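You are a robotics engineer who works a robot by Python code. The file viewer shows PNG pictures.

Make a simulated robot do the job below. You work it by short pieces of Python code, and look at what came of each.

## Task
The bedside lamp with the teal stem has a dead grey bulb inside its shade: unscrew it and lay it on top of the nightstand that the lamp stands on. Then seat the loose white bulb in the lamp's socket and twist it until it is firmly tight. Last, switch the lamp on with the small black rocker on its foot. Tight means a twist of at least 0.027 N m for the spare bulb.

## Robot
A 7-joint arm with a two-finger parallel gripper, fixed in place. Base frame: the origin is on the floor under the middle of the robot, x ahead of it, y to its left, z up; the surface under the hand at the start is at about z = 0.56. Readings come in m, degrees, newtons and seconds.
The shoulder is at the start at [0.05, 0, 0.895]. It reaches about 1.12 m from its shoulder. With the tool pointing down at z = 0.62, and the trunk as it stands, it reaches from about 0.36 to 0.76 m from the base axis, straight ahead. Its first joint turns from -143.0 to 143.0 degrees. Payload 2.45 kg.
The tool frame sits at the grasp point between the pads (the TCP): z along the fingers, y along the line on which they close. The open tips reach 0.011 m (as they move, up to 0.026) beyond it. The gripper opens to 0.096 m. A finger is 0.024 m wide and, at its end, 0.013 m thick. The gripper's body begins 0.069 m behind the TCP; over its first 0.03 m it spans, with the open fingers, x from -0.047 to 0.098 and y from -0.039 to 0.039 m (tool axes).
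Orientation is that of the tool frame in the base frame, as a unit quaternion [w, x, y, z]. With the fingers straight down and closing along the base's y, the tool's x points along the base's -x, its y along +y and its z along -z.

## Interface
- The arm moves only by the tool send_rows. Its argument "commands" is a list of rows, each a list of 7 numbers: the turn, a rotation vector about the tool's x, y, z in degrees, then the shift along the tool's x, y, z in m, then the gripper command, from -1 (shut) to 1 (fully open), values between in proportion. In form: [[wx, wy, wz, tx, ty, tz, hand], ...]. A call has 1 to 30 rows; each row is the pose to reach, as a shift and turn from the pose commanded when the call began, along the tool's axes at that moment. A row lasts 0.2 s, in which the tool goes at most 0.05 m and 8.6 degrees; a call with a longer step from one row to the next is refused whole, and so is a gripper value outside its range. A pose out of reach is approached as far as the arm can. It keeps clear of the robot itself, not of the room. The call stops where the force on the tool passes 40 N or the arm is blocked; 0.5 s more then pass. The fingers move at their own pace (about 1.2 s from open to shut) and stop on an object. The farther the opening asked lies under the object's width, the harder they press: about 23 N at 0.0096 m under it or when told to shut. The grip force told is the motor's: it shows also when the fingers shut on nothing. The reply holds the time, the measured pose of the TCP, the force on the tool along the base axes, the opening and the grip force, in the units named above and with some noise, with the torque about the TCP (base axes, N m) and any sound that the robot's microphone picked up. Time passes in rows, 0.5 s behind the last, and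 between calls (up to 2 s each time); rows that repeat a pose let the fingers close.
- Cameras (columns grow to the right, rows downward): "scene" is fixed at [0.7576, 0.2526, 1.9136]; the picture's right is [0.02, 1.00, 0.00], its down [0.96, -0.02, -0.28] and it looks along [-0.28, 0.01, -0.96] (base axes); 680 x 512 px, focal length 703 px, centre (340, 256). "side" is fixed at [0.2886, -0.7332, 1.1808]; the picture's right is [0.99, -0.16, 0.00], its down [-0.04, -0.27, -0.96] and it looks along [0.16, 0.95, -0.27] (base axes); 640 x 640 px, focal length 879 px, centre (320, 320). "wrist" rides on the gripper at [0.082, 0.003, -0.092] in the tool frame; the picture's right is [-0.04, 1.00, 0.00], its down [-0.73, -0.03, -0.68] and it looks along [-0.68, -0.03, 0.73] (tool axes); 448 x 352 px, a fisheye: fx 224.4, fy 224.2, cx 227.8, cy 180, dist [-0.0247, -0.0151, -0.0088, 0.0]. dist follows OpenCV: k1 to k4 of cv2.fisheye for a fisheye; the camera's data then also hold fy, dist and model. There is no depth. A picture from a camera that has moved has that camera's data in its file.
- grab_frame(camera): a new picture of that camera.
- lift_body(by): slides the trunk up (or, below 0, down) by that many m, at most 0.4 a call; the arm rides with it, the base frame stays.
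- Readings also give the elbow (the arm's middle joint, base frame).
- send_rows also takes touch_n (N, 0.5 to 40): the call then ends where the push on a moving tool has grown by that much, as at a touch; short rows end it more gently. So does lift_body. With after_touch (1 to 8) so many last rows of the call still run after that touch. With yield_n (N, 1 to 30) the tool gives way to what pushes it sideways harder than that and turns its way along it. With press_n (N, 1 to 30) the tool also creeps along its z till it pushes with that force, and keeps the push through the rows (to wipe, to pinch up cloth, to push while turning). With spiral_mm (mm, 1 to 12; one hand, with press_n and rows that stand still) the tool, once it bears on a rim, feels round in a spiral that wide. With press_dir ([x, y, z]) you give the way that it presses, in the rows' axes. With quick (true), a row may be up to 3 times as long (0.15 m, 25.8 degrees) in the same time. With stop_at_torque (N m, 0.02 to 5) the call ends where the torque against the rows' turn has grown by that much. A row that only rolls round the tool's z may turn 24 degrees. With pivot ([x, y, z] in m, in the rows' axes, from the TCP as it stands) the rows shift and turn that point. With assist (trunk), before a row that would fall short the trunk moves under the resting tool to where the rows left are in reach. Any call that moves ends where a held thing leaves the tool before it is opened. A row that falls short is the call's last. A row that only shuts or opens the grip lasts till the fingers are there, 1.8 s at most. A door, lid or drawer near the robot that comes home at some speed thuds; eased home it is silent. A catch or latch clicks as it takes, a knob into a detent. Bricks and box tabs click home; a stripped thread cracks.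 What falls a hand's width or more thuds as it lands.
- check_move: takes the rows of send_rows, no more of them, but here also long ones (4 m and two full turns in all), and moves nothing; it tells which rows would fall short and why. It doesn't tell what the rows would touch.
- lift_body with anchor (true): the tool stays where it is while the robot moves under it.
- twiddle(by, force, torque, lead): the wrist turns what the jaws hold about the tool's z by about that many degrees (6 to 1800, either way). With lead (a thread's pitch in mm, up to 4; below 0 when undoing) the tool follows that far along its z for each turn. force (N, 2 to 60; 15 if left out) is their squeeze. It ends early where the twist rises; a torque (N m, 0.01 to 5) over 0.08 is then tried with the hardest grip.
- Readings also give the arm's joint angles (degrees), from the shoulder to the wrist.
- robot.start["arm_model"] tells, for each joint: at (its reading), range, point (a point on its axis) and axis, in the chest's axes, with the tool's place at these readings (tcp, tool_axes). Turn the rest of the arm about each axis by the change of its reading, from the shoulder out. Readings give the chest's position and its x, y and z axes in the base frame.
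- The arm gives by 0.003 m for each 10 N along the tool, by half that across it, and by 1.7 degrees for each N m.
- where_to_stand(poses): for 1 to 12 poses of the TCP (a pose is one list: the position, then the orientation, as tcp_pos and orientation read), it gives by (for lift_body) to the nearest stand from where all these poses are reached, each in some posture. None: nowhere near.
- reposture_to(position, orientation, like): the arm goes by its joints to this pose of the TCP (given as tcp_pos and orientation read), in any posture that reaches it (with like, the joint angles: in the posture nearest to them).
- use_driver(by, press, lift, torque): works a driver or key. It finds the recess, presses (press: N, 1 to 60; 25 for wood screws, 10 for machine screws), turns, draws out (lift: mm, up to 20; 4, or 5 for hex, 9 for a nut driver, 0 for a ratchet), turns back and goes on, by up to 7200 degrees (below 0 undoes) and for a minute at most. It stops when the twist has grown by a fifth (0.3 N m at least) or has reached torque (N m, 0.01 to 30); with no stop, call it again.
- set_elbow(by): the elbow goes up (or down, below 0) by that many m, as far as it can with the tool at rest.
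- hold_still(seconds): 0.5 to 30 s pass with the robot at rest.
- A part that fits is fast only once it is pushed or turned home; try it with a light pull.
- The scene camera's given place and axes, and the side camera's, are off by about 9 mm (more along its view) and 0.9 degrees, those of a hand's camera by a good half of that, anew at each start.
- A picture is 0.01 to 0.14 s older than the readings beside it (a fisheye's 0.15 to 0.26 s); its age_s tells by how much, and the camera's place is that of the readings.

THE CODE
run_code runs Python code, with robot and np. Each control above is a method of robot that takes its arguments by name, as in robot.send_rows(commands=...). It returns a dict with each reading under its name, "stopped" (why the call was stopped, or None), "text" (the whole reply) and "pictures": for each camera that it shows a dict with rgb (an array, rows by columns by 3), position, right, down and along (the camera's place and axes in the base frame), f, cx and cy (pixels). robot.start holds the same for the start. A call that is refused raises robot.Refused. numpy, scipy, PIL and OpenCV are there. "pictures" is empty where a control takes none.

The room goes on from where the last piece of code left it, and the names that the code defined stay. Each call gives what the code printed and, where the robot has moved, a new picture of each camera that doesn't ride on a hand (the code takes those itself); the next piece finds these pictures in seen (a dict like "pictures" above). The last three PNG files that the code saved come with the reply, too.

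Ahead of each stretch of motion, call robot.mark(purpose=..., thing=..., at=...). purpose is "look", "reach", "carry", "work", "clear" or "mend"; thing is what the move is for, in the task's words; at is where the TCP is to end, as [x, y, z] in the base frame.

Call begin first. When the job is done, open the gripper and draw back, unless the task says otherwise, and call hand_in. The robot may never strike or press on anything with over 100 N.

Request:
begin()

```text
The code runs in /workdir/runs/start0.
time_s: 0.0
tcp_pos: [0.4657, 0.353, 1.0739]
orientation: [0.0, 0.0, 1.0, 0.0]
wrist_force: [-0.6, -0.3, 0.4]
ft_torque: [-0.01, -0.02, -0.02]
width: 0.0962
grasp_force: 0.0
joint angles: [-33.0, 10.0, -5.2, 15.5, 9.0, 29.1, 37.8]
elbow: [0.2884, 0.217, 1.3883]
trunk travel left (down, up): [-0.555, 0.085]
chest position: [-0.0003, 0.0012, 0.9806]
chest axes: [[1.0, 0.0, 0.0], [0.0, 1.0, -0.0002], [0.0, 0.0002, 1.0]]
at 0 s; pictures: scene, side
```

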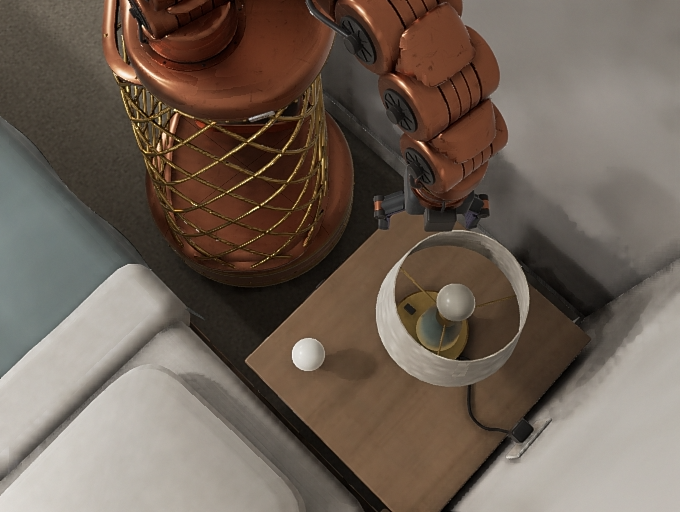

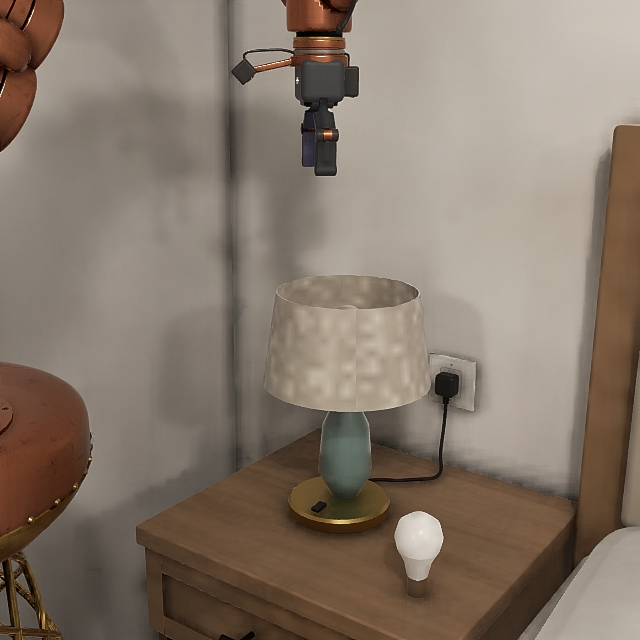

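```python
from PIL import Image
import cv2
print(robot.start.keys())
print(robot.start['arm_model'])
P=robot.start['pictures']
for k,v in P.items():
    print(k,{a:b for a,b in v.items() if a!='rgb'})
def crop(p,box,s,name):
    im=Image.fromarray(np.asarray(p['rgb']).astype(np.uint8)).crop(box)
    im=im.resize((int(im.width*s),int(im.height*s)),Image.LANCZOS); im.save(name)
w=robot.grab_frame(camera='wrist')
print(w['text'])
W0=w['pictures']['wrist']
print({a:b for a,b in W0.items() if a!='rgb'})
crop(W0,(0,0,448,352),2.5,'w.png')
crop(P['scene'],(270,190,570,430),4,'sc.png')
crop(P['side'],(230,250,510,620),3.2,'si.png')
```

```text
dict_keys(['stopped', 'text', 'time_s', 'tcp_pos', 'orientation', 'wrist_force', 'ft_torque', 'width', 'grasp_force', 'joint angles', 'elbow', 'trunk travel left (down, up)', 'chest position', 'chest axes', 'pictures', 'arm_model'])
{'at': [-33.0, 10.04, -5.23, 15.54, 9.03, 29.12, 37.85], 'range': [[-141.0, 141.0], [-24.0, 37.0], [-36.0, 36.0], [-17.0, 37.0], [-164.0, 164.0], [-39.0, 39.0], [-172.0, 172.0]], 'point': [[0.05, -0.0002, -0.0849], [0.0803, 0.0194, 0.1342], [0.1354, 0.0627, 0.2545], [0.2888, 0.2152, 0.4096], [0.3437, 0.258, 0.4063], [0.466, 0.3531, 0.3058], [0.466, 0.3531, 0.2458]], 'axis': [[0.0, 0.0002, -1.0], [-1.634, 2.5159, 0.0006], [1.4507, 0.9424, -1.0038], [-2.4481, 3.1006, -0.6271], [0.7885, 0.6132, -0.0464], [-1.8417, 2.3682, 0.0], [-0.0003, -0.0002, -1.0]], 'slides': [False, False, False, False, False, False, False], 'tcp': [0.466, 0.353, 0.0942], 'tool_axes': [[-1.0, -0.0004, 0.0003], [-0.0004, 1.0, -0.0002], [-0.0003, -0.0002, -1.0]]}
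scene {'position': array([0.7576, 0.2526, 1.9136]), 'right': array([0.0242, 0.9997, 0.    ]), 'down': array([ 0.9603, -0.0233, -0.2781]), 'along': array([-0.278 ,  0.0067, -0.9606]), 'f': 703.4, 'cx': 340.0, 'cy': 256.0, 'age_s': 0.068}
wrist {'position': array([0.3841, 0.3578, 1.1665]), 'right': array([0.0389, 0.9992, 0.    ]), 'down': array([ 0.7335, -0.0286,  0.6792]), 'along': array([ 0.6786, -0.0263, -0.734 ]), 'f': 224.4, 'cx': 227.8, 'cy': 180.0, 'fy': 224.2, 'dist': array([-0.0247, -0.0151, -0.0088,  0.    ]), 'model': 'fisheye', 'age_s': 0.249}
side {'position': array([ 0.2886, -0.7332,  1.1808]), 'right': array([ 0.9868, -0.1617,  0.    ]), 'down': array([-0.0443, -0.2703, -0.9618]), 'along': array([ 0.1555,  0.9491, -0.2739]), 'f': 879.2, 'cx': 320.0, 'cy': 320.0, 'age_s': 0.08}
taken
{'position': array([0.3841, 0.3578, 1.1665]), 'right': array([0.0389, 0.9992, 0.    ]), 'down': array([ 0.7335, -0.0286,  0.6792]), 'along': array([ 0.6786, -0.0263, -0.734 ]), 'f': 224.4, 'cx': 227.8, 'cy': 180.0, 'fy': 224.2, 'dist': array([-0.0247, -0.0151, -0.0088,  0.    ]), 'model': 'fisheye', 'age_s': 0.249}
at 0 s; pictures: w.png, sc.png, si.png
```

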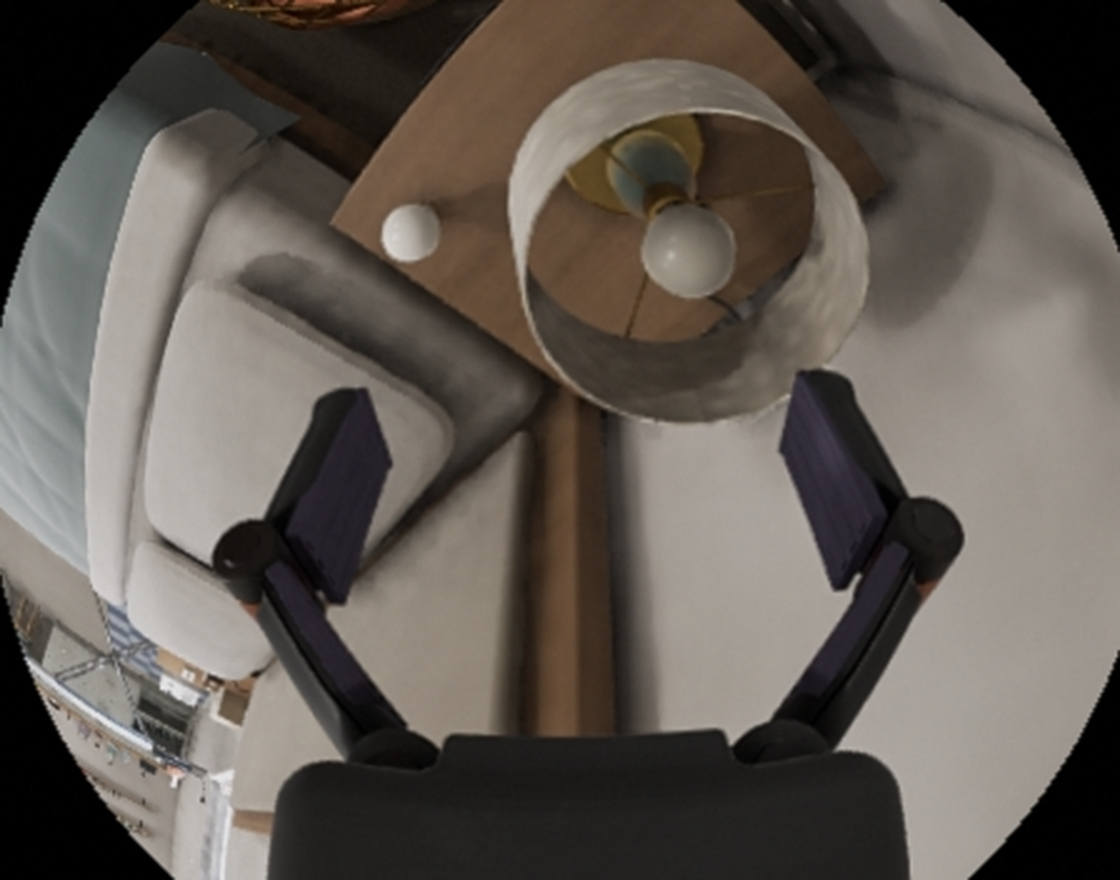

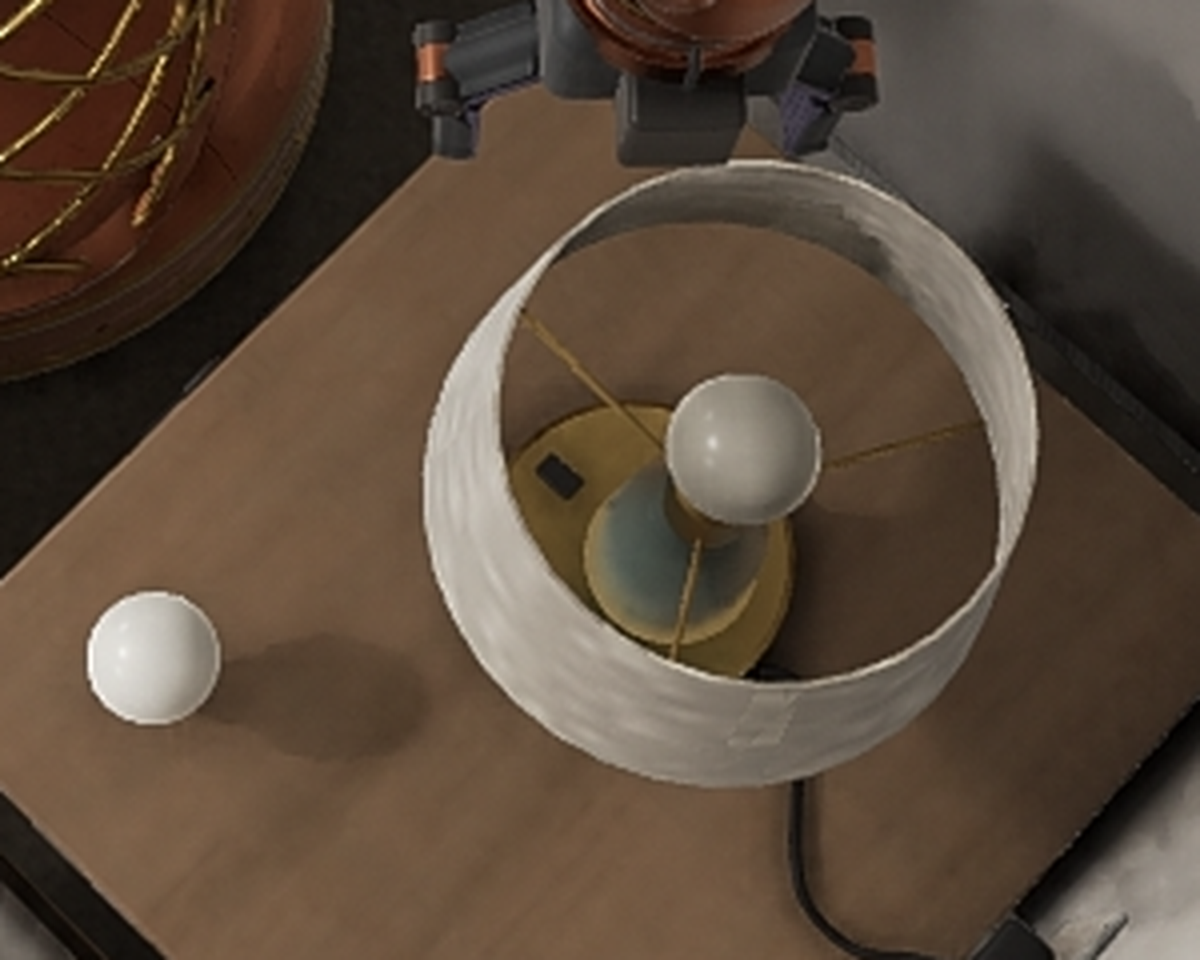

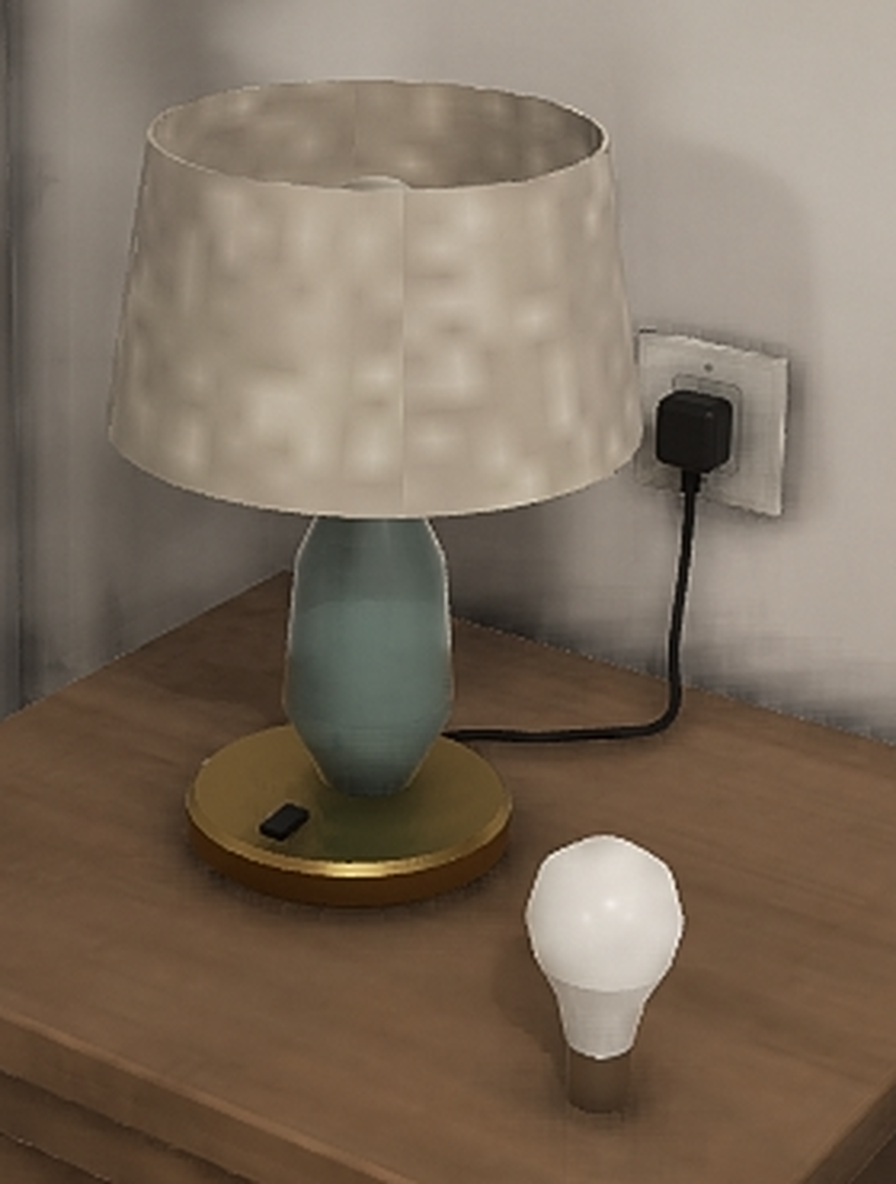

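```python
from scipy.spatial.transform import Rotation as Rot
from scipy.optimize import least_squares
def avg(cam,n=6):
    ps=[robot.grab_frame(camera=cam)['pictures'][cam] for _ in range(n)]
    p=dict(ps[-1]); p['rgb']=np.mean([q['rgb'].astype(float) for q in ps],0)
    for k in ('position','right','down','along'): p[k]=np.mean([q[k] for q in ps],0)
    return p
def ray(p,uv):
    u,v=uv
    if p.get('model')=='fisheye':
        x=(u-p['cx'])/p['f']; y=(v-p['cy'])/p['fy']; td=np.hypot(x,y); t=td
        k=p['dist']
        for _ in range(30): t=td/(1+k[0]*t**2+k[1]*t**4+k[2]*t**6+k[3]*t**8)
        d=np.array([np.sin(t)*x/max(td,1e-9),np.sin(t)*y/max(td,1e-9),np.cos(t)])
    else:
        d=np.array([(u-p['cx'])/p['f'],(v-p['cy'])/p['f'],1.])
    D=d[0]*p['right']+d[1]*p['down']+d[2]*p['along']
    return np.array(p['position']),D/np.linalg.norm(D)
def proj(p,X):
    X=np.atleast_2d(X)-p['position']
    x=X@p['right'];y=X@p['down'];z=X@p['along']
    if p.get('model')=='fisheye':
        r=np.hypot(x,y);t=np.arctan2(r,z);k=p['dist']
        td=t*(1+k[0]*t**2+k[1]*t**4+k[2]*t**6+k[3]*t**8)
        return np.c_[p['cx']+p['f']*td*x/r,p['cy']+p['fy']*td*y/r]
    return np.c_[p['cx']+p['f']*x/z,p['cy']+p['f']*y/z]
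def tri(obs):
    A=np.zeros((3,3));b=np.zeros(3);rs=[]
    for p,uv in obs:
        o,d=ray(p,uv);M=np.eye(3)-np.outer(d,d);A+=M;b+=M@o;rs.append((o,M))
    X=np.linalg.solve(A,b)
    return X.round(4),[round(np.linalg.norm(M@(X-o)),4) for o,M in rs]
def onz(p,uv,z):
    o,d=ray(p,uv);return o+d*(z-o[2])/d[2]
SC0=avg('scene');SI0=avg('side');W0=avg('wrist')
print('white',tri([(SC0,(270+154/4,190+657/4)),(SI0,(230+605/3.2,250+915/3.2)),(W0,(411/2.5,233/2.5))]))
print('white',tri([(SC0,(270+154/4,190+657/4)),(SI0,(230+605/3.2,250+915/3.2))]))
print('grey',tri([(SC0,(270+743/4,190+449/4)),(W0,(688/2.5,251/2.5))]))
print('rim',tri([(SC0,(270+769/4,190+423/4)),(SI0,(230+378/3.2,250+134/3.2))]))
print('rocker',tri([(SC0,(270+559/4,190+477/4)),(SI0,(230+284/3.2,250+820/3.2))]))
print('corner',tri([(SC0,(245,361)),(W0,(330/2.5,222/2.5))]))
for p in (SC0,SI0,W0):
    print(proj(p,np.array([[0.4657,0.353-0.048,1.063],[0.4657,0.353+0.048,1.063]])))
crop(SC0,(360,170,510,250),8,'a.png')
crop(SI0,(220,20,380,190),6,'b.png')
crop(SI0,(280,470,460,610),6.5,'c.png')
print(robot.grab_frame(camera='side').keys())
```

```text
white (array([0.5682, 0.1952, 0.6338]), [np.float64(0.0058), np.float64(0.0049), np.float64(0.0056)])
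white (array([0.5682, 0.2006, 0.6288]), [np.float64(0.0032), np.float64(0.0032)])
grey (array([0.5242, 0.4352, 0.8276]), [np.float64(0.0056), np.float64(0.0056)])
rim (array([0.5232, 0.4428, 0.88  ]), [np.float64(0.002), np.float64(0.002)])
rocker (array([0.4763, 0.3959, 0.5745]), [np.float64(0.0046), np.float64(0.0046)])
corner (array([0.5686, 0.0712, 0.5604]), [np.float64(0.0043), np.float64(0.0043)])
[[375.4760833  220.78980552]
 [450.52185682 219.06530798]]
[[325.79202266 172.64429754]
 [313.31639324 164.38213631]]
[[147.96562294 165.62896802]
 [304.08819739 160.79000733]]
dict_keys(['stopped', 'text', 'taken', 'pictures'])
at 0 s; pictures: a.png, b.png, c.png
```

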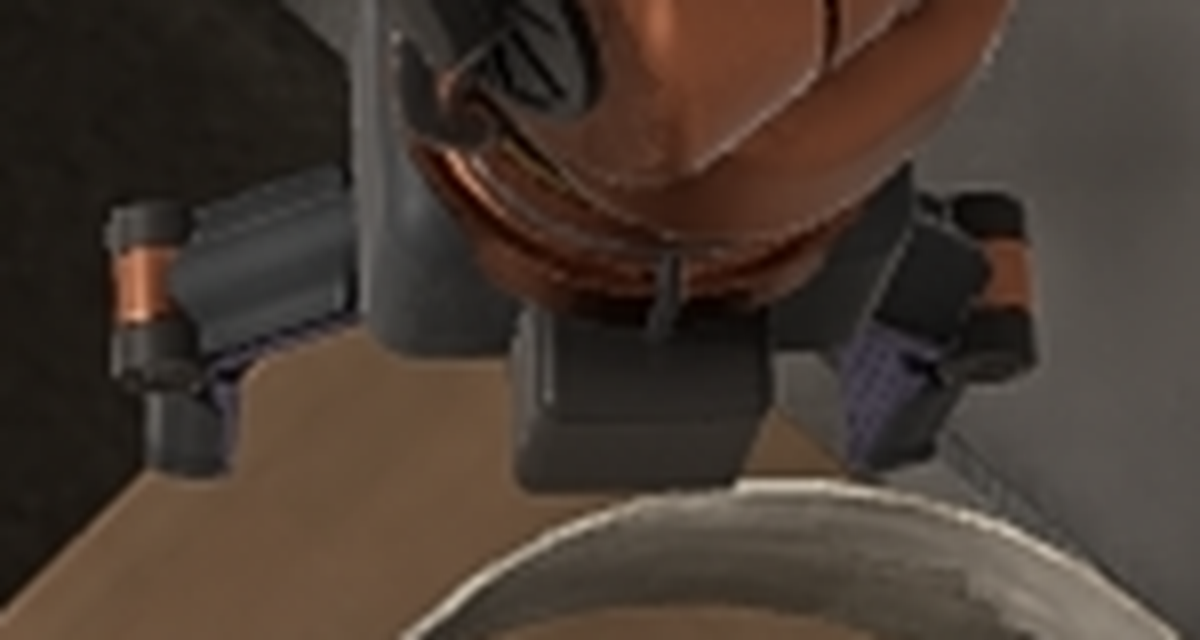

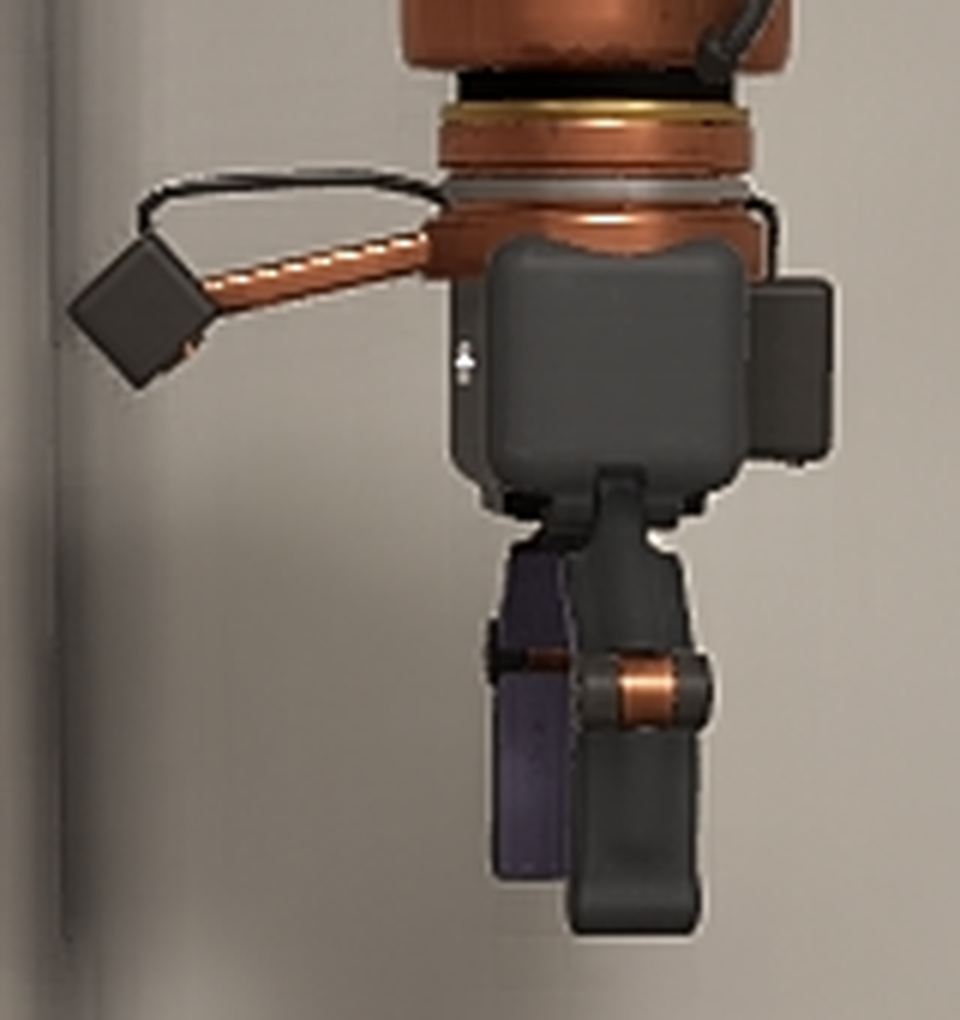

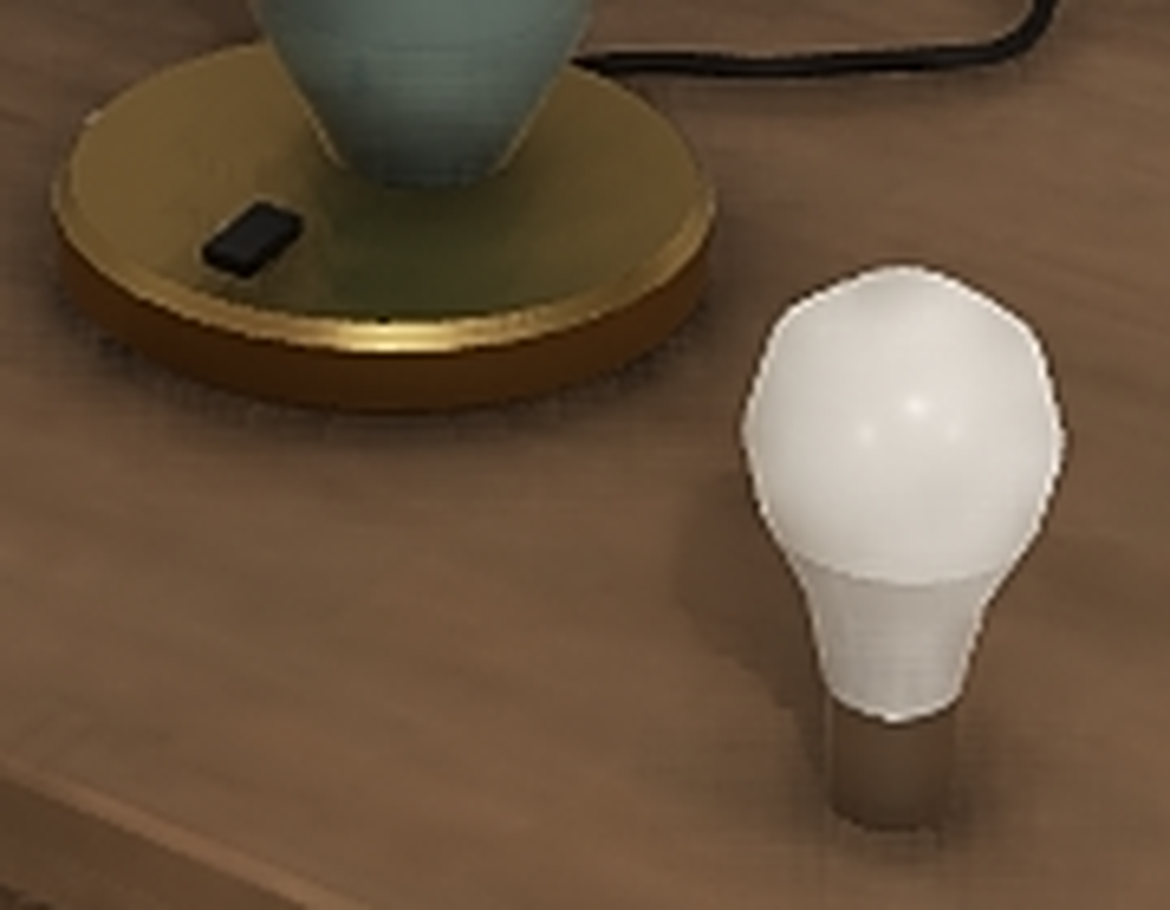

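```python
crop(W0,(100,135,190,255),9,'a.png')
crop(W0,(290,130,380,250),9,'b.png')
crop(W0,(120,0,370,190),5,'c.png')
print(W0['position'],W0['along'])
```

```text
[0.3841 0.3578 1.1665] [ 0.6786 -0.0263 -0.734 ]
at 0 s; pictures: a.png, b.png, c.png
```

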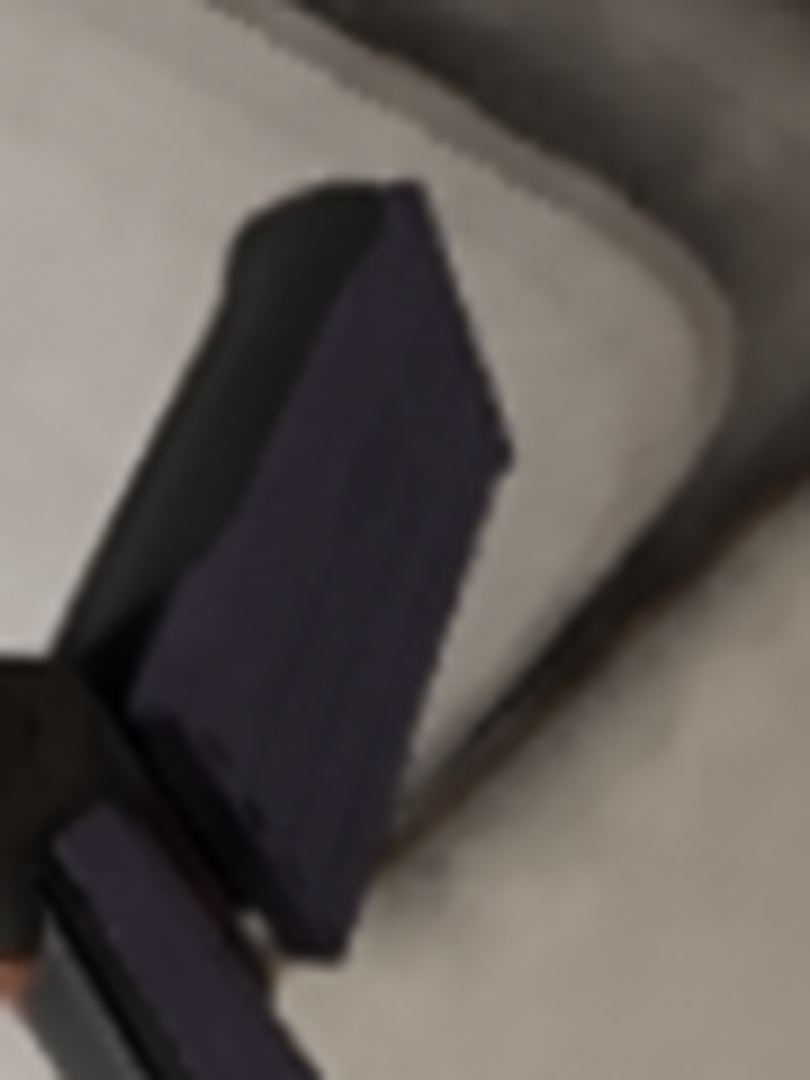

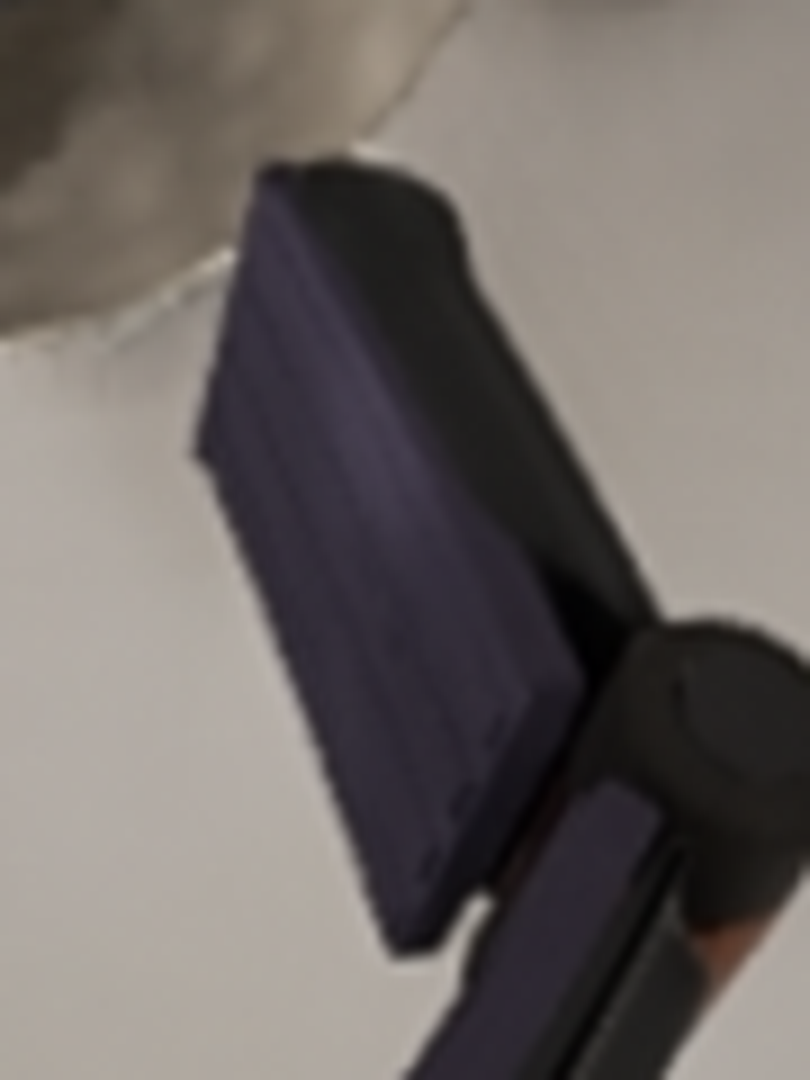

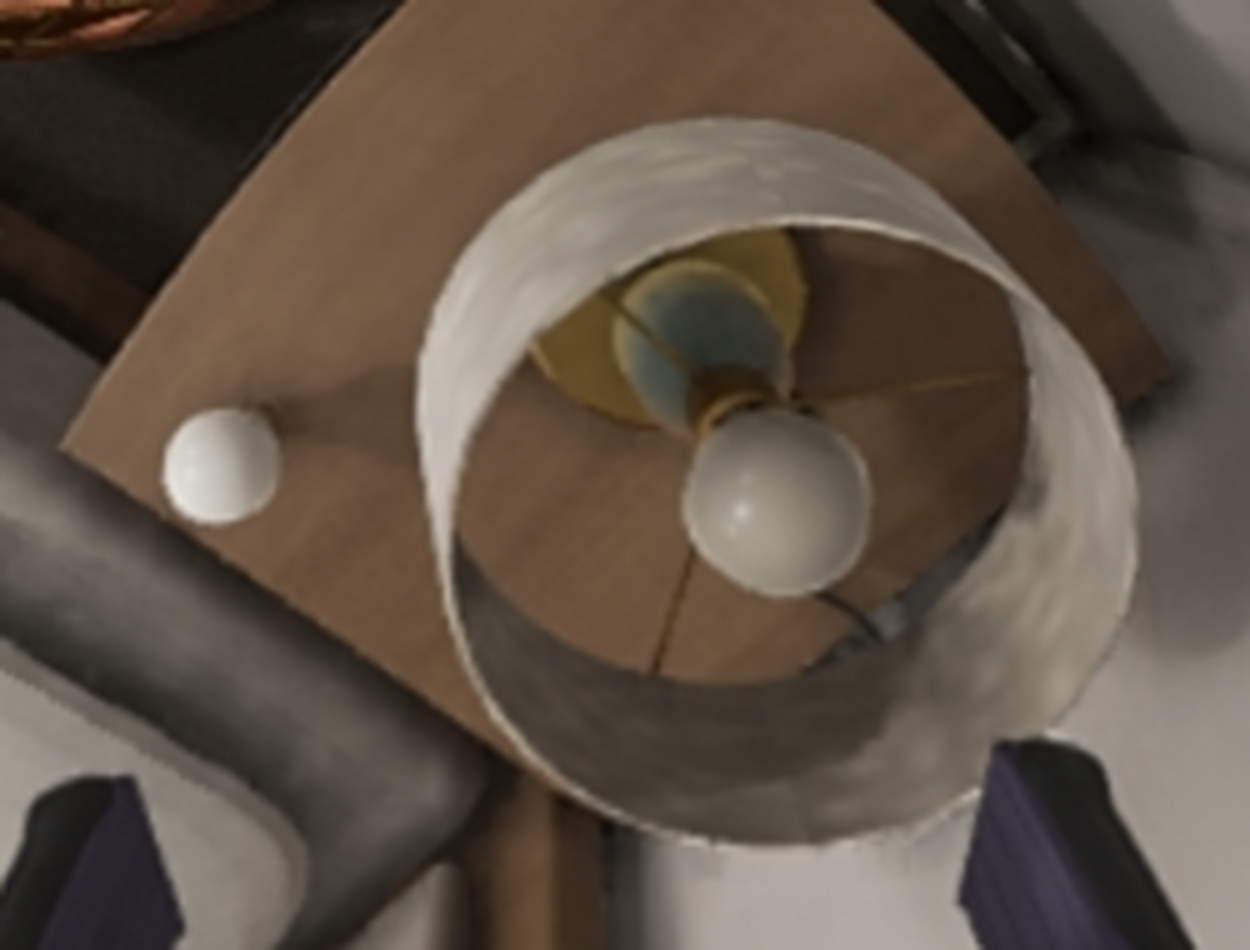

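```python
crop(SC0,(230,190,610,512),3.5,'a.png')
crop(SI0,(120,380,600,640),3,'b.png')
crop(SC0,(385,275,485,375),10,'c.png')
```

```text
at 0 s; pictures: a.png, b.png, c.png
```

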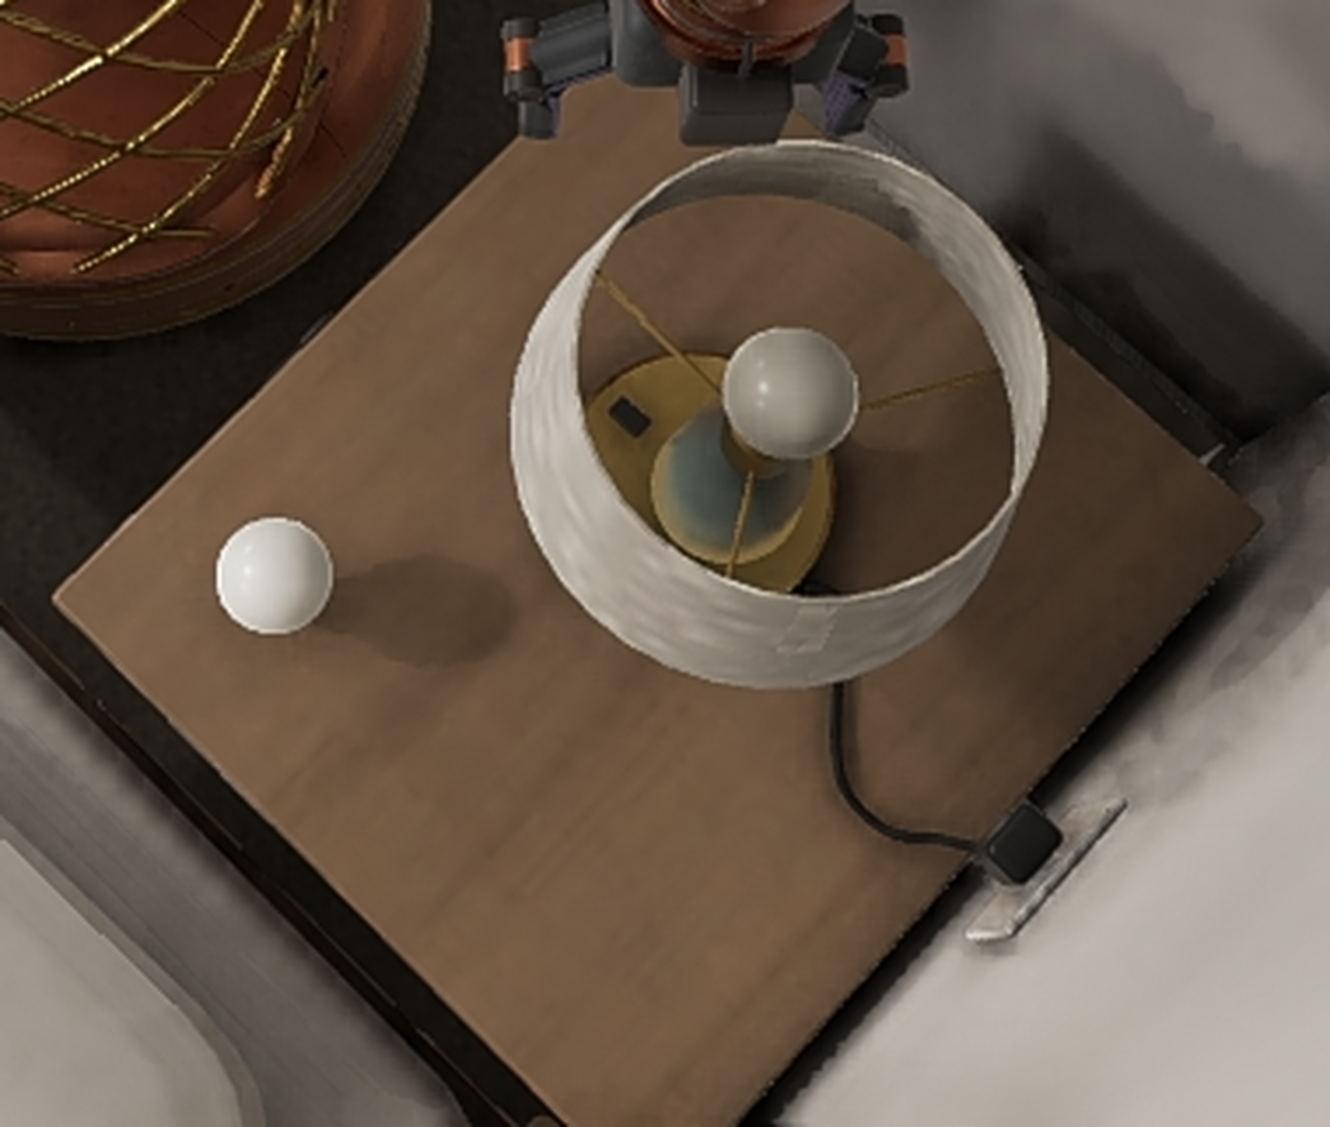

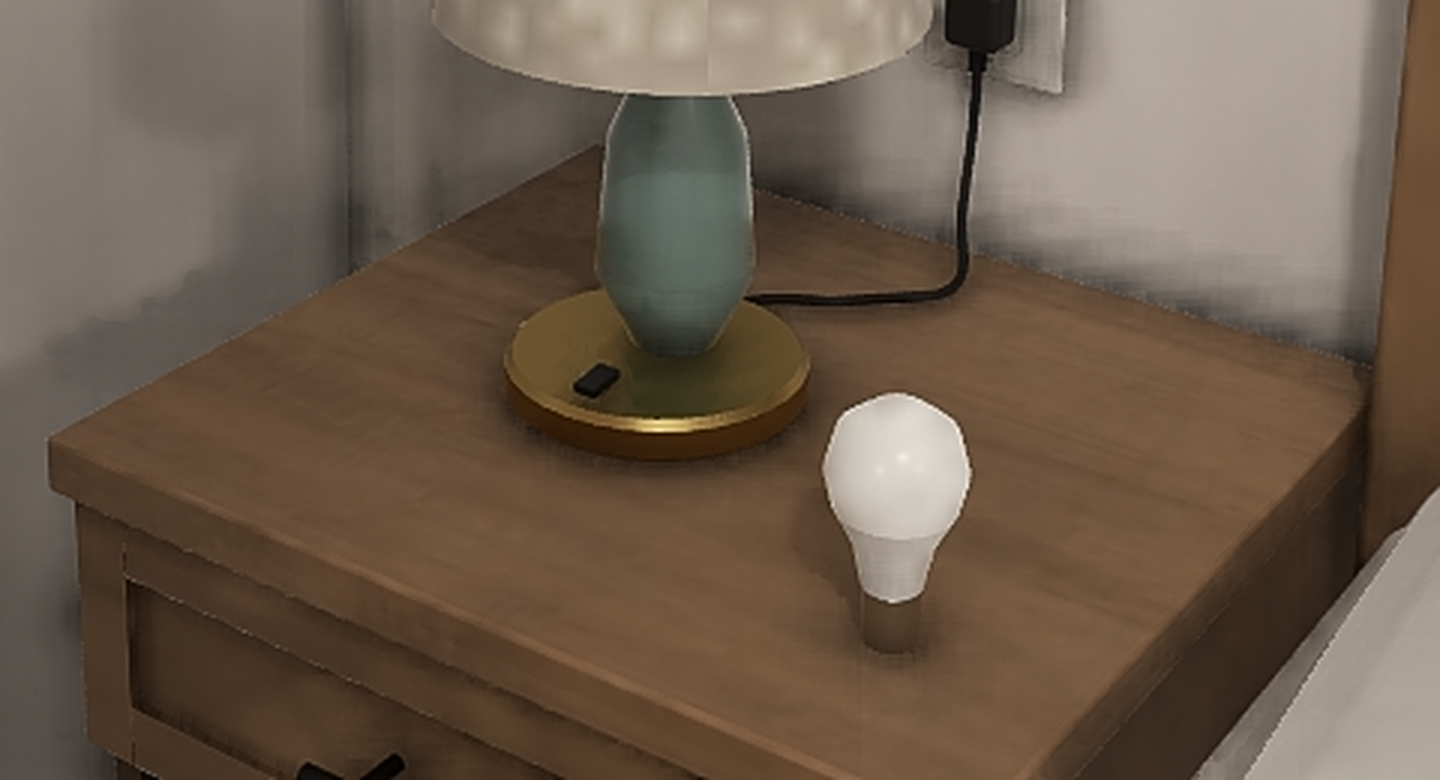

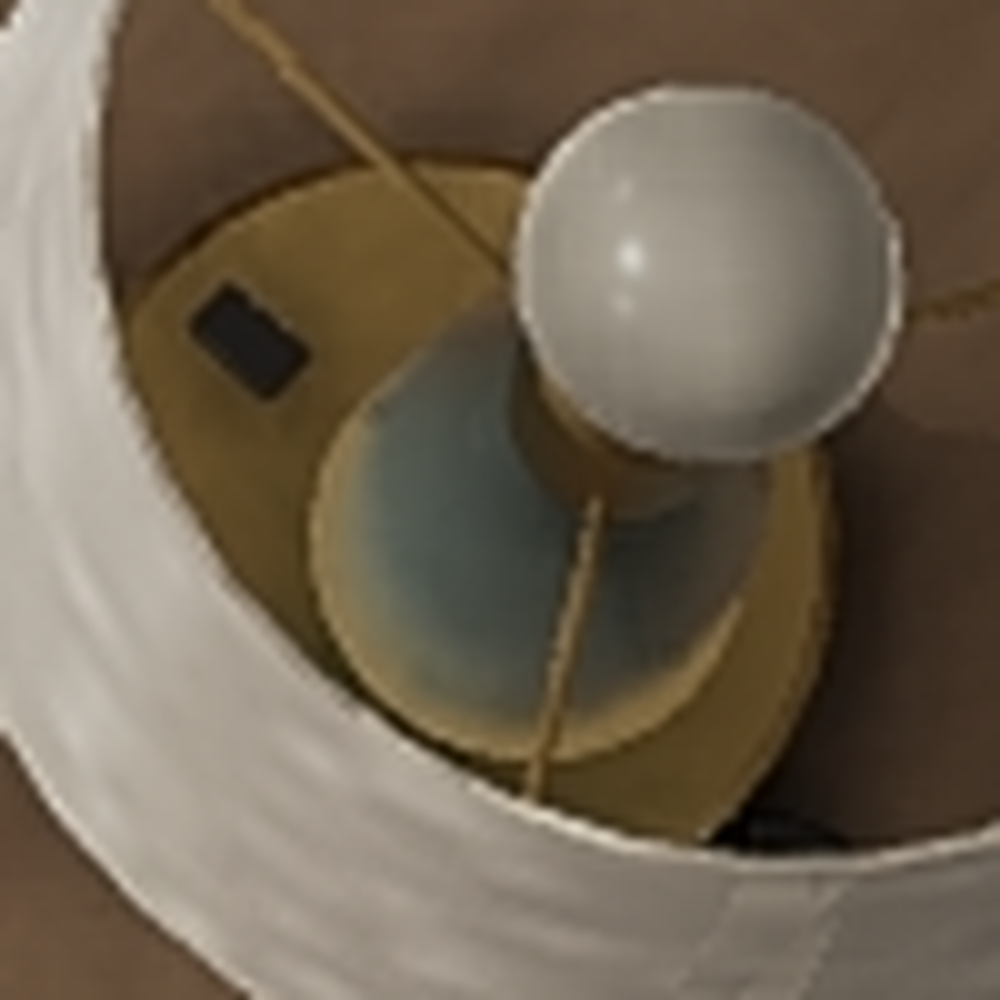

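```python
def C(o,s,pts): return np.array(pts,float).reshape(-1,2)/s+np.array(o)
def quatR(q): return Rot.from_quat([q[1],q[2],q[3],q[0]]).as_matrix()
T0=np.array(robot.start['tcp_pos']);R0=quatR(robot.start['orientation'])
def adj(p,d):
    q=dict(p);B=np.c_[p['right'],p['down'],p['along']]
    B2=B@Rot.from_rotvec(d[3:]).as_matrix()
    q['position']=p['position']+B@d[:3];q['right'],q['down'],q['along']=B2.T
    return q
names=dict(lx=.523,ly=.44,zt=.88,rt=.1,zb=.75,rb=.115,zg=.828,wx=.568,wy=.195,wz=.635,tz=.56,ax=.568,ay=.07,bx=.53,by=.75,kx=.476,ky=.396,kz=.58,hw=.011,tip=.011,back=-.03,rg=.03)
keys=list(names)
views={'sc':(SC0,0),'si':(SI0,1),'w0':(W0,2)}
circ=[('w0','zt','rt',C((120,0),5,[(790,219),(930,238),(1030,292),(1110,400),(1137,520),(1110,655),(1060,722),(950,806),(780,846),(620,818),(510,730),(455,600),(458,470),(530,340),(640,262)])),
('w0','zb','rb',C((120,0),5,[(720,118),(600,141),(500,207),(440,295),(418,400),(850,145),(940,205),(1028,380),(1005,500),(720,685),(600,663),(510,600)])),
('sc','zt','rt',C((230,190),3.5,[(810,141),(950,190),(1030,290),(1047,375),(1015,495),(920,578),(810,598),(700,563),(610,470),(579,350),(620,228),(700,162)])),
('sc','zb','rb',C((230,190),3.5,[(511,430),(535,325),(540,545),(630,648),(770,689),(900,655),(965,600),(770,195),(680,207),(900,235),(990,340),(1015,440)])),
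('si','zt','rt',C((230,250),3.2,[(148,135),(380,80),(608,138),(380,190),(250,180),(520,178),(250,90),(500,89)])),
('si','zb','rb',C((230,250),3.2,[(109,432),(370,517),(641,440),(200,492),(540,498)]))]
tl=lambda x,y,z:T0+R0@np.array([x,y,z])
pts=[('w0',lambda g:[g['lx'],g['ly'],g['zg']],C((120,0),5,(778,502)),.4),
('sc',lambda g:[g['lx'],g['ly'],g['zg']],C((0,0),1,(456,302.3)),.4),
('w0',lambda g:[g['wx'],g['wy'],g['wz']],C((120,0),5,(222,465)),.4),
('sc',lambda g:[g['wx'],g['wy'],g['wz']],C((230,190),3.5,(274.5,576)),.4),
('si',lambda g:[g['wx'],g['wy'],g['wz']],C((280,470),6.5,(904,432)),.7),
('si',lambda g:[g['wx'],g['wy'],g['tz']],C((280,470),6.5,(888,812)),2),
('w0',lambda g:[g['ax'],g['ay'],g['tz']],C((120,0),5,(62,446)),.7),
('sc',lambda g:[g['ax'],g['ay'],g['tz']],C((230,190),3.5,(52,600)),.7),
('w0',lambda g:[g['bx'],g['by'],g['tz']],C((120,0),5,(1172,370)),.7),
('sc',lambda g:[g['bx'],g['by'],g['tz']],C((230,190),3.5,(1265,521)),.7),
('si',lambda g:[g['bx'],g['by'],g['tz']],C((120,380),3,(598,144)),1),
('sc',lambda g:[g['kx'],g['ky'],g['kz']],C((0,0),1,(410,309.3)),.5),
('si',lambda g:[g['kx'],g['ky'],g['kz']],C((280,470),6.5,(252,234)),.5),
('w0',lambda g:tl(g['hw'],-.048,g['tip']),C((100,135),9,(420,182)),.7),
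('w0',lambda g:tl(-g['hw'],-.048,g['tip']),C((100,135),9,(514,460)),.7),
('w0',lambda g:tl(g['hw'],.048,g['tip']),C((290,130),9,(258,168)),.7),
('w0',lambda g:tl(-g['hw'],.048,g['tip']),C((290,130),9,(195,452)),.7),
('w0',lambda g:tl(-g['hw'],-.048,g['back']),C((100,135),9,(345,965)),1),
('w0',lambda g:tl(-g['hw'],.048,g['back']),C((290,130),9,(392,958)),1),
('w0',lambda g:tl(g['hw'],-.048,g['back']),C((100,135),9,(170,710)),1.5),
('w0',lambda g:tl(g['hw'],.048,g['back']),C((290,130),9,(535,695)),1.5),
('sc',lambda g:tl(-g['hw'],-.048,g['tip']),C((360,170),8,(230,472)),1),
('sc',lambda g:tl(-g['hw'],.048,g['tip']),C((360,170),8,(850,470)),1),
('si',lambda g:tl(g['hw'],.048,g['tip']),C((220,20),6,(493,880)),.7),
('si',lambda g:tl(0,-.056,g['tip']),C((220,20),6,(635,935)),.7),
]
sph=[('w0',lambda g:[g['lx'],g['ly'],g['zg']],C((120,0),5,[(684,502),(872,502),(778,596),(778,408)])),
('sc',lambda g:[g['lx'],g['ly'],g['zg']],C((385,275),10,[(516,273),(904,273),(710,85),(710,462)])),
('si',lambda g:[g['wx'],g['wy'],g['wz']],C((280,470),6.5,[(744,430),(1065,437)]))]
th=np.linspace(0,2*np.pi,721)
def unpack(x): return [x[0:6],x[6:12],x[12:18]],dict(zip(keys,x[18:]))
extra=[]
def res(x,verbose=False):
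    ds,g=unpack(x);cams={k:adj(p,ds[i]) for k,(p,i) in views.items()};r=[]
    for i,d in enumerate(ds):
        s=.55 if i==2 else 1
        r+=list(d[:3]/(np.array([.005,.005,.009])*s))+list(d[3:]/(np.radians(.6)*s))
    r+=[(g['hw']-.0115)/.001,(g['tip']-.011)/.001,(g['tz']-.56)/.005]
    for v,z,rr,uv in circ:
        c=proj(cams[v],np.c_[g['lx']+g[rr]*np.cos(th),g['ly']+g[rr]*np.sin(th),g[z]+0*th]);e=[]
        for q in uv:
            j=np.argmin(np.linalg.norm(c[:-1]-q,axis=1));t=c[j+1]-c[j];t/=np.linalg.norm(t)
            e.append((q-c[j])@np.array([t[1],-t[0]]))
        r+=list(np.array(e)/.7)
        if verbose: print(v,z,np.round(e,1))
    for v,f,uv,s in pts:
        e=(proj(cams[v],np.array(f(g)))-uv)[0];r+=list(e/s)
        if verbose: print(v,uv.round(1),e.round(1))
    for v,f,uv in sph:
        e=[]
        for q in uv:
            o,d=ray(cams[v],q);X=np.array(f(g))-o;D=np.linalg.norm(X)
            e.append((np.arccos(d@X/D)-np.arcsin(g['rg']/D))*cams[v]['f'])
        r+=list(np.array(e)/.7)
        if verbose: print('sph',v,np.round(e,1))
    for f in extra: r+=list(f(g))
    return np.array(r)
x0=np.r_[np.zeros(18),[names[k] for k in keys]]
def solve(x0,verbose=True):
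    s=least_squares(res,x0,loss='soft_l1',x_scale=.003,diff_step=None)
    if verbose: res(s.x,True)
    sd=np.sqrt(np.diag(np.linalg.inv(s.jac.T@s.jac)))
    ds,g=unpack(s.x)
    for d in ds: print((d[:3]*1000).round(1),np.degrees(d[3:]).round(2))
    print({k:(round(float(g[k]),4),round(float(e),4)) for k,e in zip(keys,sd[18:])})
    return s.x,ds,g
X,ds,G=solve(x0)
```

```text
w0 zt [ 0.1 -0.2 -0.7 -0.  -0.  -0.9 -0.   0.3  0.9 -0.2  0.2  0.7 -0.3 -0.4
  0.7]
w0 zb [-0.2 -0.6 -0.6 -0.4  0.   0.2  0.6  0.4  1.2  0.2  0.   1.2]
sc zt [-0.2 -0.5 -0.6  0.   0.1  0.2  0.2  0.7  1.2  0.8  0.1 -0.4]
sc zb [-0.1 -0.  -0.1 -1.1 -0.5 -0.2 -0.2  0.5  1.1 -0.7  0.   0.4]
si zt [-0.3  0.1 -1.  -0.1 -0.2  0.2  0.6 -0.1]
si zb [ 0.1  0.2 -0.4  0.5  0.5]
w0 [[275.6 100.4]] [ 0.2 -0.3]
sc [[456.  302.3]] [ 0.1 -0.1]
w0 [[164.4  93. ]] [-0.2 -0.2]
sc [[308.4 354.6]] [0.  0.1]
si [[419.1 536.5]] [-0.  -0.1]
si [[416.6 594.9]] [ 0.5 -1.5]
w0 [[132.4  89.2]] [-0.5 -0.2]
sc [[244.9 361.4]] [0.2 0.2]
w0 [[354.4  74. ]] [-0.2 -0.2]
sc [[591.4 338.9]] [0.1 0.2]
si [[319.3 428. ]] [-0.3  0.2]
sc [[410.  309.3]] [ 0.1 -0.4]
si [[318.8 506. ]] [0.3 0.1]
w0 [[146.7 155.2]] [-0.4 -0. ]
w0 [[157.1 186.1]] [-0.6 -0.6]
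w0 [[318.7 148.7]] [ 0.7 -0.1]
w0 [[311.7 180.2]] [-0.1 -0.4]
w0 [[138.3 242.2]] [1.7 1.2]
w0 [[333.6 236.4]] [-1.9  0.4]
w0 [[118.9 213.9]] [3.1 0.4]
w0 [[349.4 207.2]] [-1.9 -1. ]
sc [[388.8 229. ]] [0.2 0.3]
sc [[466.2 228.8]] [ 0.2 -0.3]
si [[302.2 166.7]] [ 1.1 -0. ]
si [[325.8 175.8]] [-0.2 -0.3]
sph w0 [ 0.  -0.2  0.4  0.1]
sph sc [ 0.1 -0.3 -0.6 -0.3]
sph si [0.3 0.3]
[-14.5  15.5  25.6] [ 1.02  0.   -0.71]
[ 2.4 -1.3 -1. ] [ 0.08 -0.05 -0.01]
[-4.3 -2.7  6.5] [ 0.23 -0.22  0.48]
{'lx': (0.5179, 0.001), 'ly': (0.4219, 0.001), 'zt': (0.8906, 0.0016), 'rt': (0.0979, 0.0005), 'zb': (0.759, 0.0022), 'rb': (0.1179, 0.0007), 'zg': (0.8389, 0.0021), 'wx': (0.5631, 0.0017), 'wy': (0.1888, 0.0018), 'wz': (0.639, 0.0029), 'tz': (0.56, 0.0034), 'ax': (0.562, 0.0024), 'ay': (0.0664, 0.0026), 'bx': (0.5269, 0.0024), 'by': (0.7247, 0.0033), 'kx': (0.4708, 0.0017), 'ky': (0.3783, 0.0019), 'kz': (0.589, 0.0032), 'hw': (0.0117, 0.0003), 'tip': (0.0106, 0.0011), 'back': (-0.0315, 0.0012), 'rg': (0.0294, 0.0004)}
at 0 s; pictures: none, as the robot has not moved
```

```python
from scipy.spatial.transform import Slerp
from scipy.interpolate import CubicSpline
S={'p':T0.copy(),'R':R0.copy(),'g':1.0,'last':robot.start}
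def gw(w): return float(np.clip(w/0.048-1,-1,1))
def sync(r):
    S['p']=np.array(r['tcp_pos']);S['R']=quatR(r['orientation']);S['last']=r
def torows(poses):
    return [list(map(float,np.r_[np.degrees(Rot.from_matrix(S['R'].T@R).as_rotvec()),S['R'].T@(np.array(p)-S['p']),g])) for p,R,g in poses]
def send(poses,**kw):
    r=robot.send_rows(commands=torows(poses),**kw)
    print(r['text'])
    S['last']=r
    if r['stopped'] or 'press_n' in kw or 'yield_n' in kw: sync(r); S['g']=poses[-1][2]
    else: S['p'],S['R'],S['g']=np.array(poses[-1][0],float),poses[-1][1],poses[-1][2]
    return r
def ease(n): 
    t=np.arange(1,n+1)/n; return (1-np.cos(np.pi*t))/2
def bez(ctrl,n,R=None,g=None,rs=(0,1),gs=(0,1)):
    from math import comb
    P=np.array([S['p']]+[np.array(c,float) for c in ctrl]);m=len(P)-1
    t=np.linspace(0,1,400)[:,None]
    c=sum(comb(m,i)*t**i*(1-t)**(m-i)*P[i] for i in range(m+1))
    return along(c,n,R,g,rs,gs)
def along(c,n,R=None,g=None,rs=(0,1),gs=(0,1)):
    R=S['R'] if R is None else R; g=S['g'] if g is None else g
    L=np.r_[0,np.cumsum(np.linalg.norm(np.diff(c,axis=0),axis=1))+1e-12];L/=L[-1]
    sl=Slerp([0,1],Rot.from_matrix([S['R'],R]));out=[]
    for s in ease(n):
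        p=np.array([np.interp(s,L,c[:,k]) for k in range(3)])
        a=np.clip((s-rs[0])/(rs[1]-rs[0]),0,1);b=np.clip((s-gs[0])/(gs[1]-gs[0]),0,1)
        out.append((p,sl(a).as_matrix(),S['g']+(g-S['g'])*b))
    return out
def Rq(R):
    q=Rot.from_matrix(R).as_quat();return [q[3],q[0],q[1],q[2]]
RD=np.diag([-1.,1,-1])
for tgt in ([.518,.422,.84],[.518,.422,1.0],[.66,.30,.64],[.66,.30,.85],[.64,.27,1.0],[.563,.189,.64]):
    print(tgt,robot.check_move(commands=torows([(tgt,RD,1)]))['text'])
robot.mark(purpose='reach',thing='dead grey bulb',at=[.518,.422,.842])
r=send(bez([[.518,.422,1.02],[.518,.422,.915]],9,RD,gw(.084)))
W1=avg('wrist');SC1=avg('scene');SI1=avg('side');r1=r
crop(W1,(0,0,448,352),2.8,'a.png')
crop(SI1,(240,150,440,350),5,'b.png')
```

```text
[0.518, 0.422, 0.84] every row is in reach
[0.518, 0.422, 1.0] every row is in reach
[0.66, 0.3, 0.64] every row is in reach
[0.66, 0.3, 0.85] every row is in reach
[0.64, 0.27, 1.0] every row is in reach
[0.563, 0.189, 0.64] every row is in reach
time_s: 2.3
tcp_pos: [0.5173, 0.4211, 0.9155]
orientation: [0.0, 0.0, 1.0, 0.001]
wrist_force: [0.1, 0.5, 0.2]
ft_torque: [-0.02, 0.05, 0.0]
width: 0.0841
grasp_force: 0.0
joint angles: [-32.8, 16.9, -7.1, 13.8, 9.5, 24.5, 41.0]
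elbow: [0.3615, 0.2824, 1.2739]
joints allow a turn about the tool's z of: [130.0, -210.0]
trunk travel left (down, up): [-0.555, 0.085]
chest position: [-0.0003, 0.0013, 0.9806]
chest axes: [[1.0, 0.0, 0.0], [0.0, 1.0, -0.0003], [0.0, 0.0003, 1.0]]
at 2 s; pictures: scene, side, a.png, b.png
```

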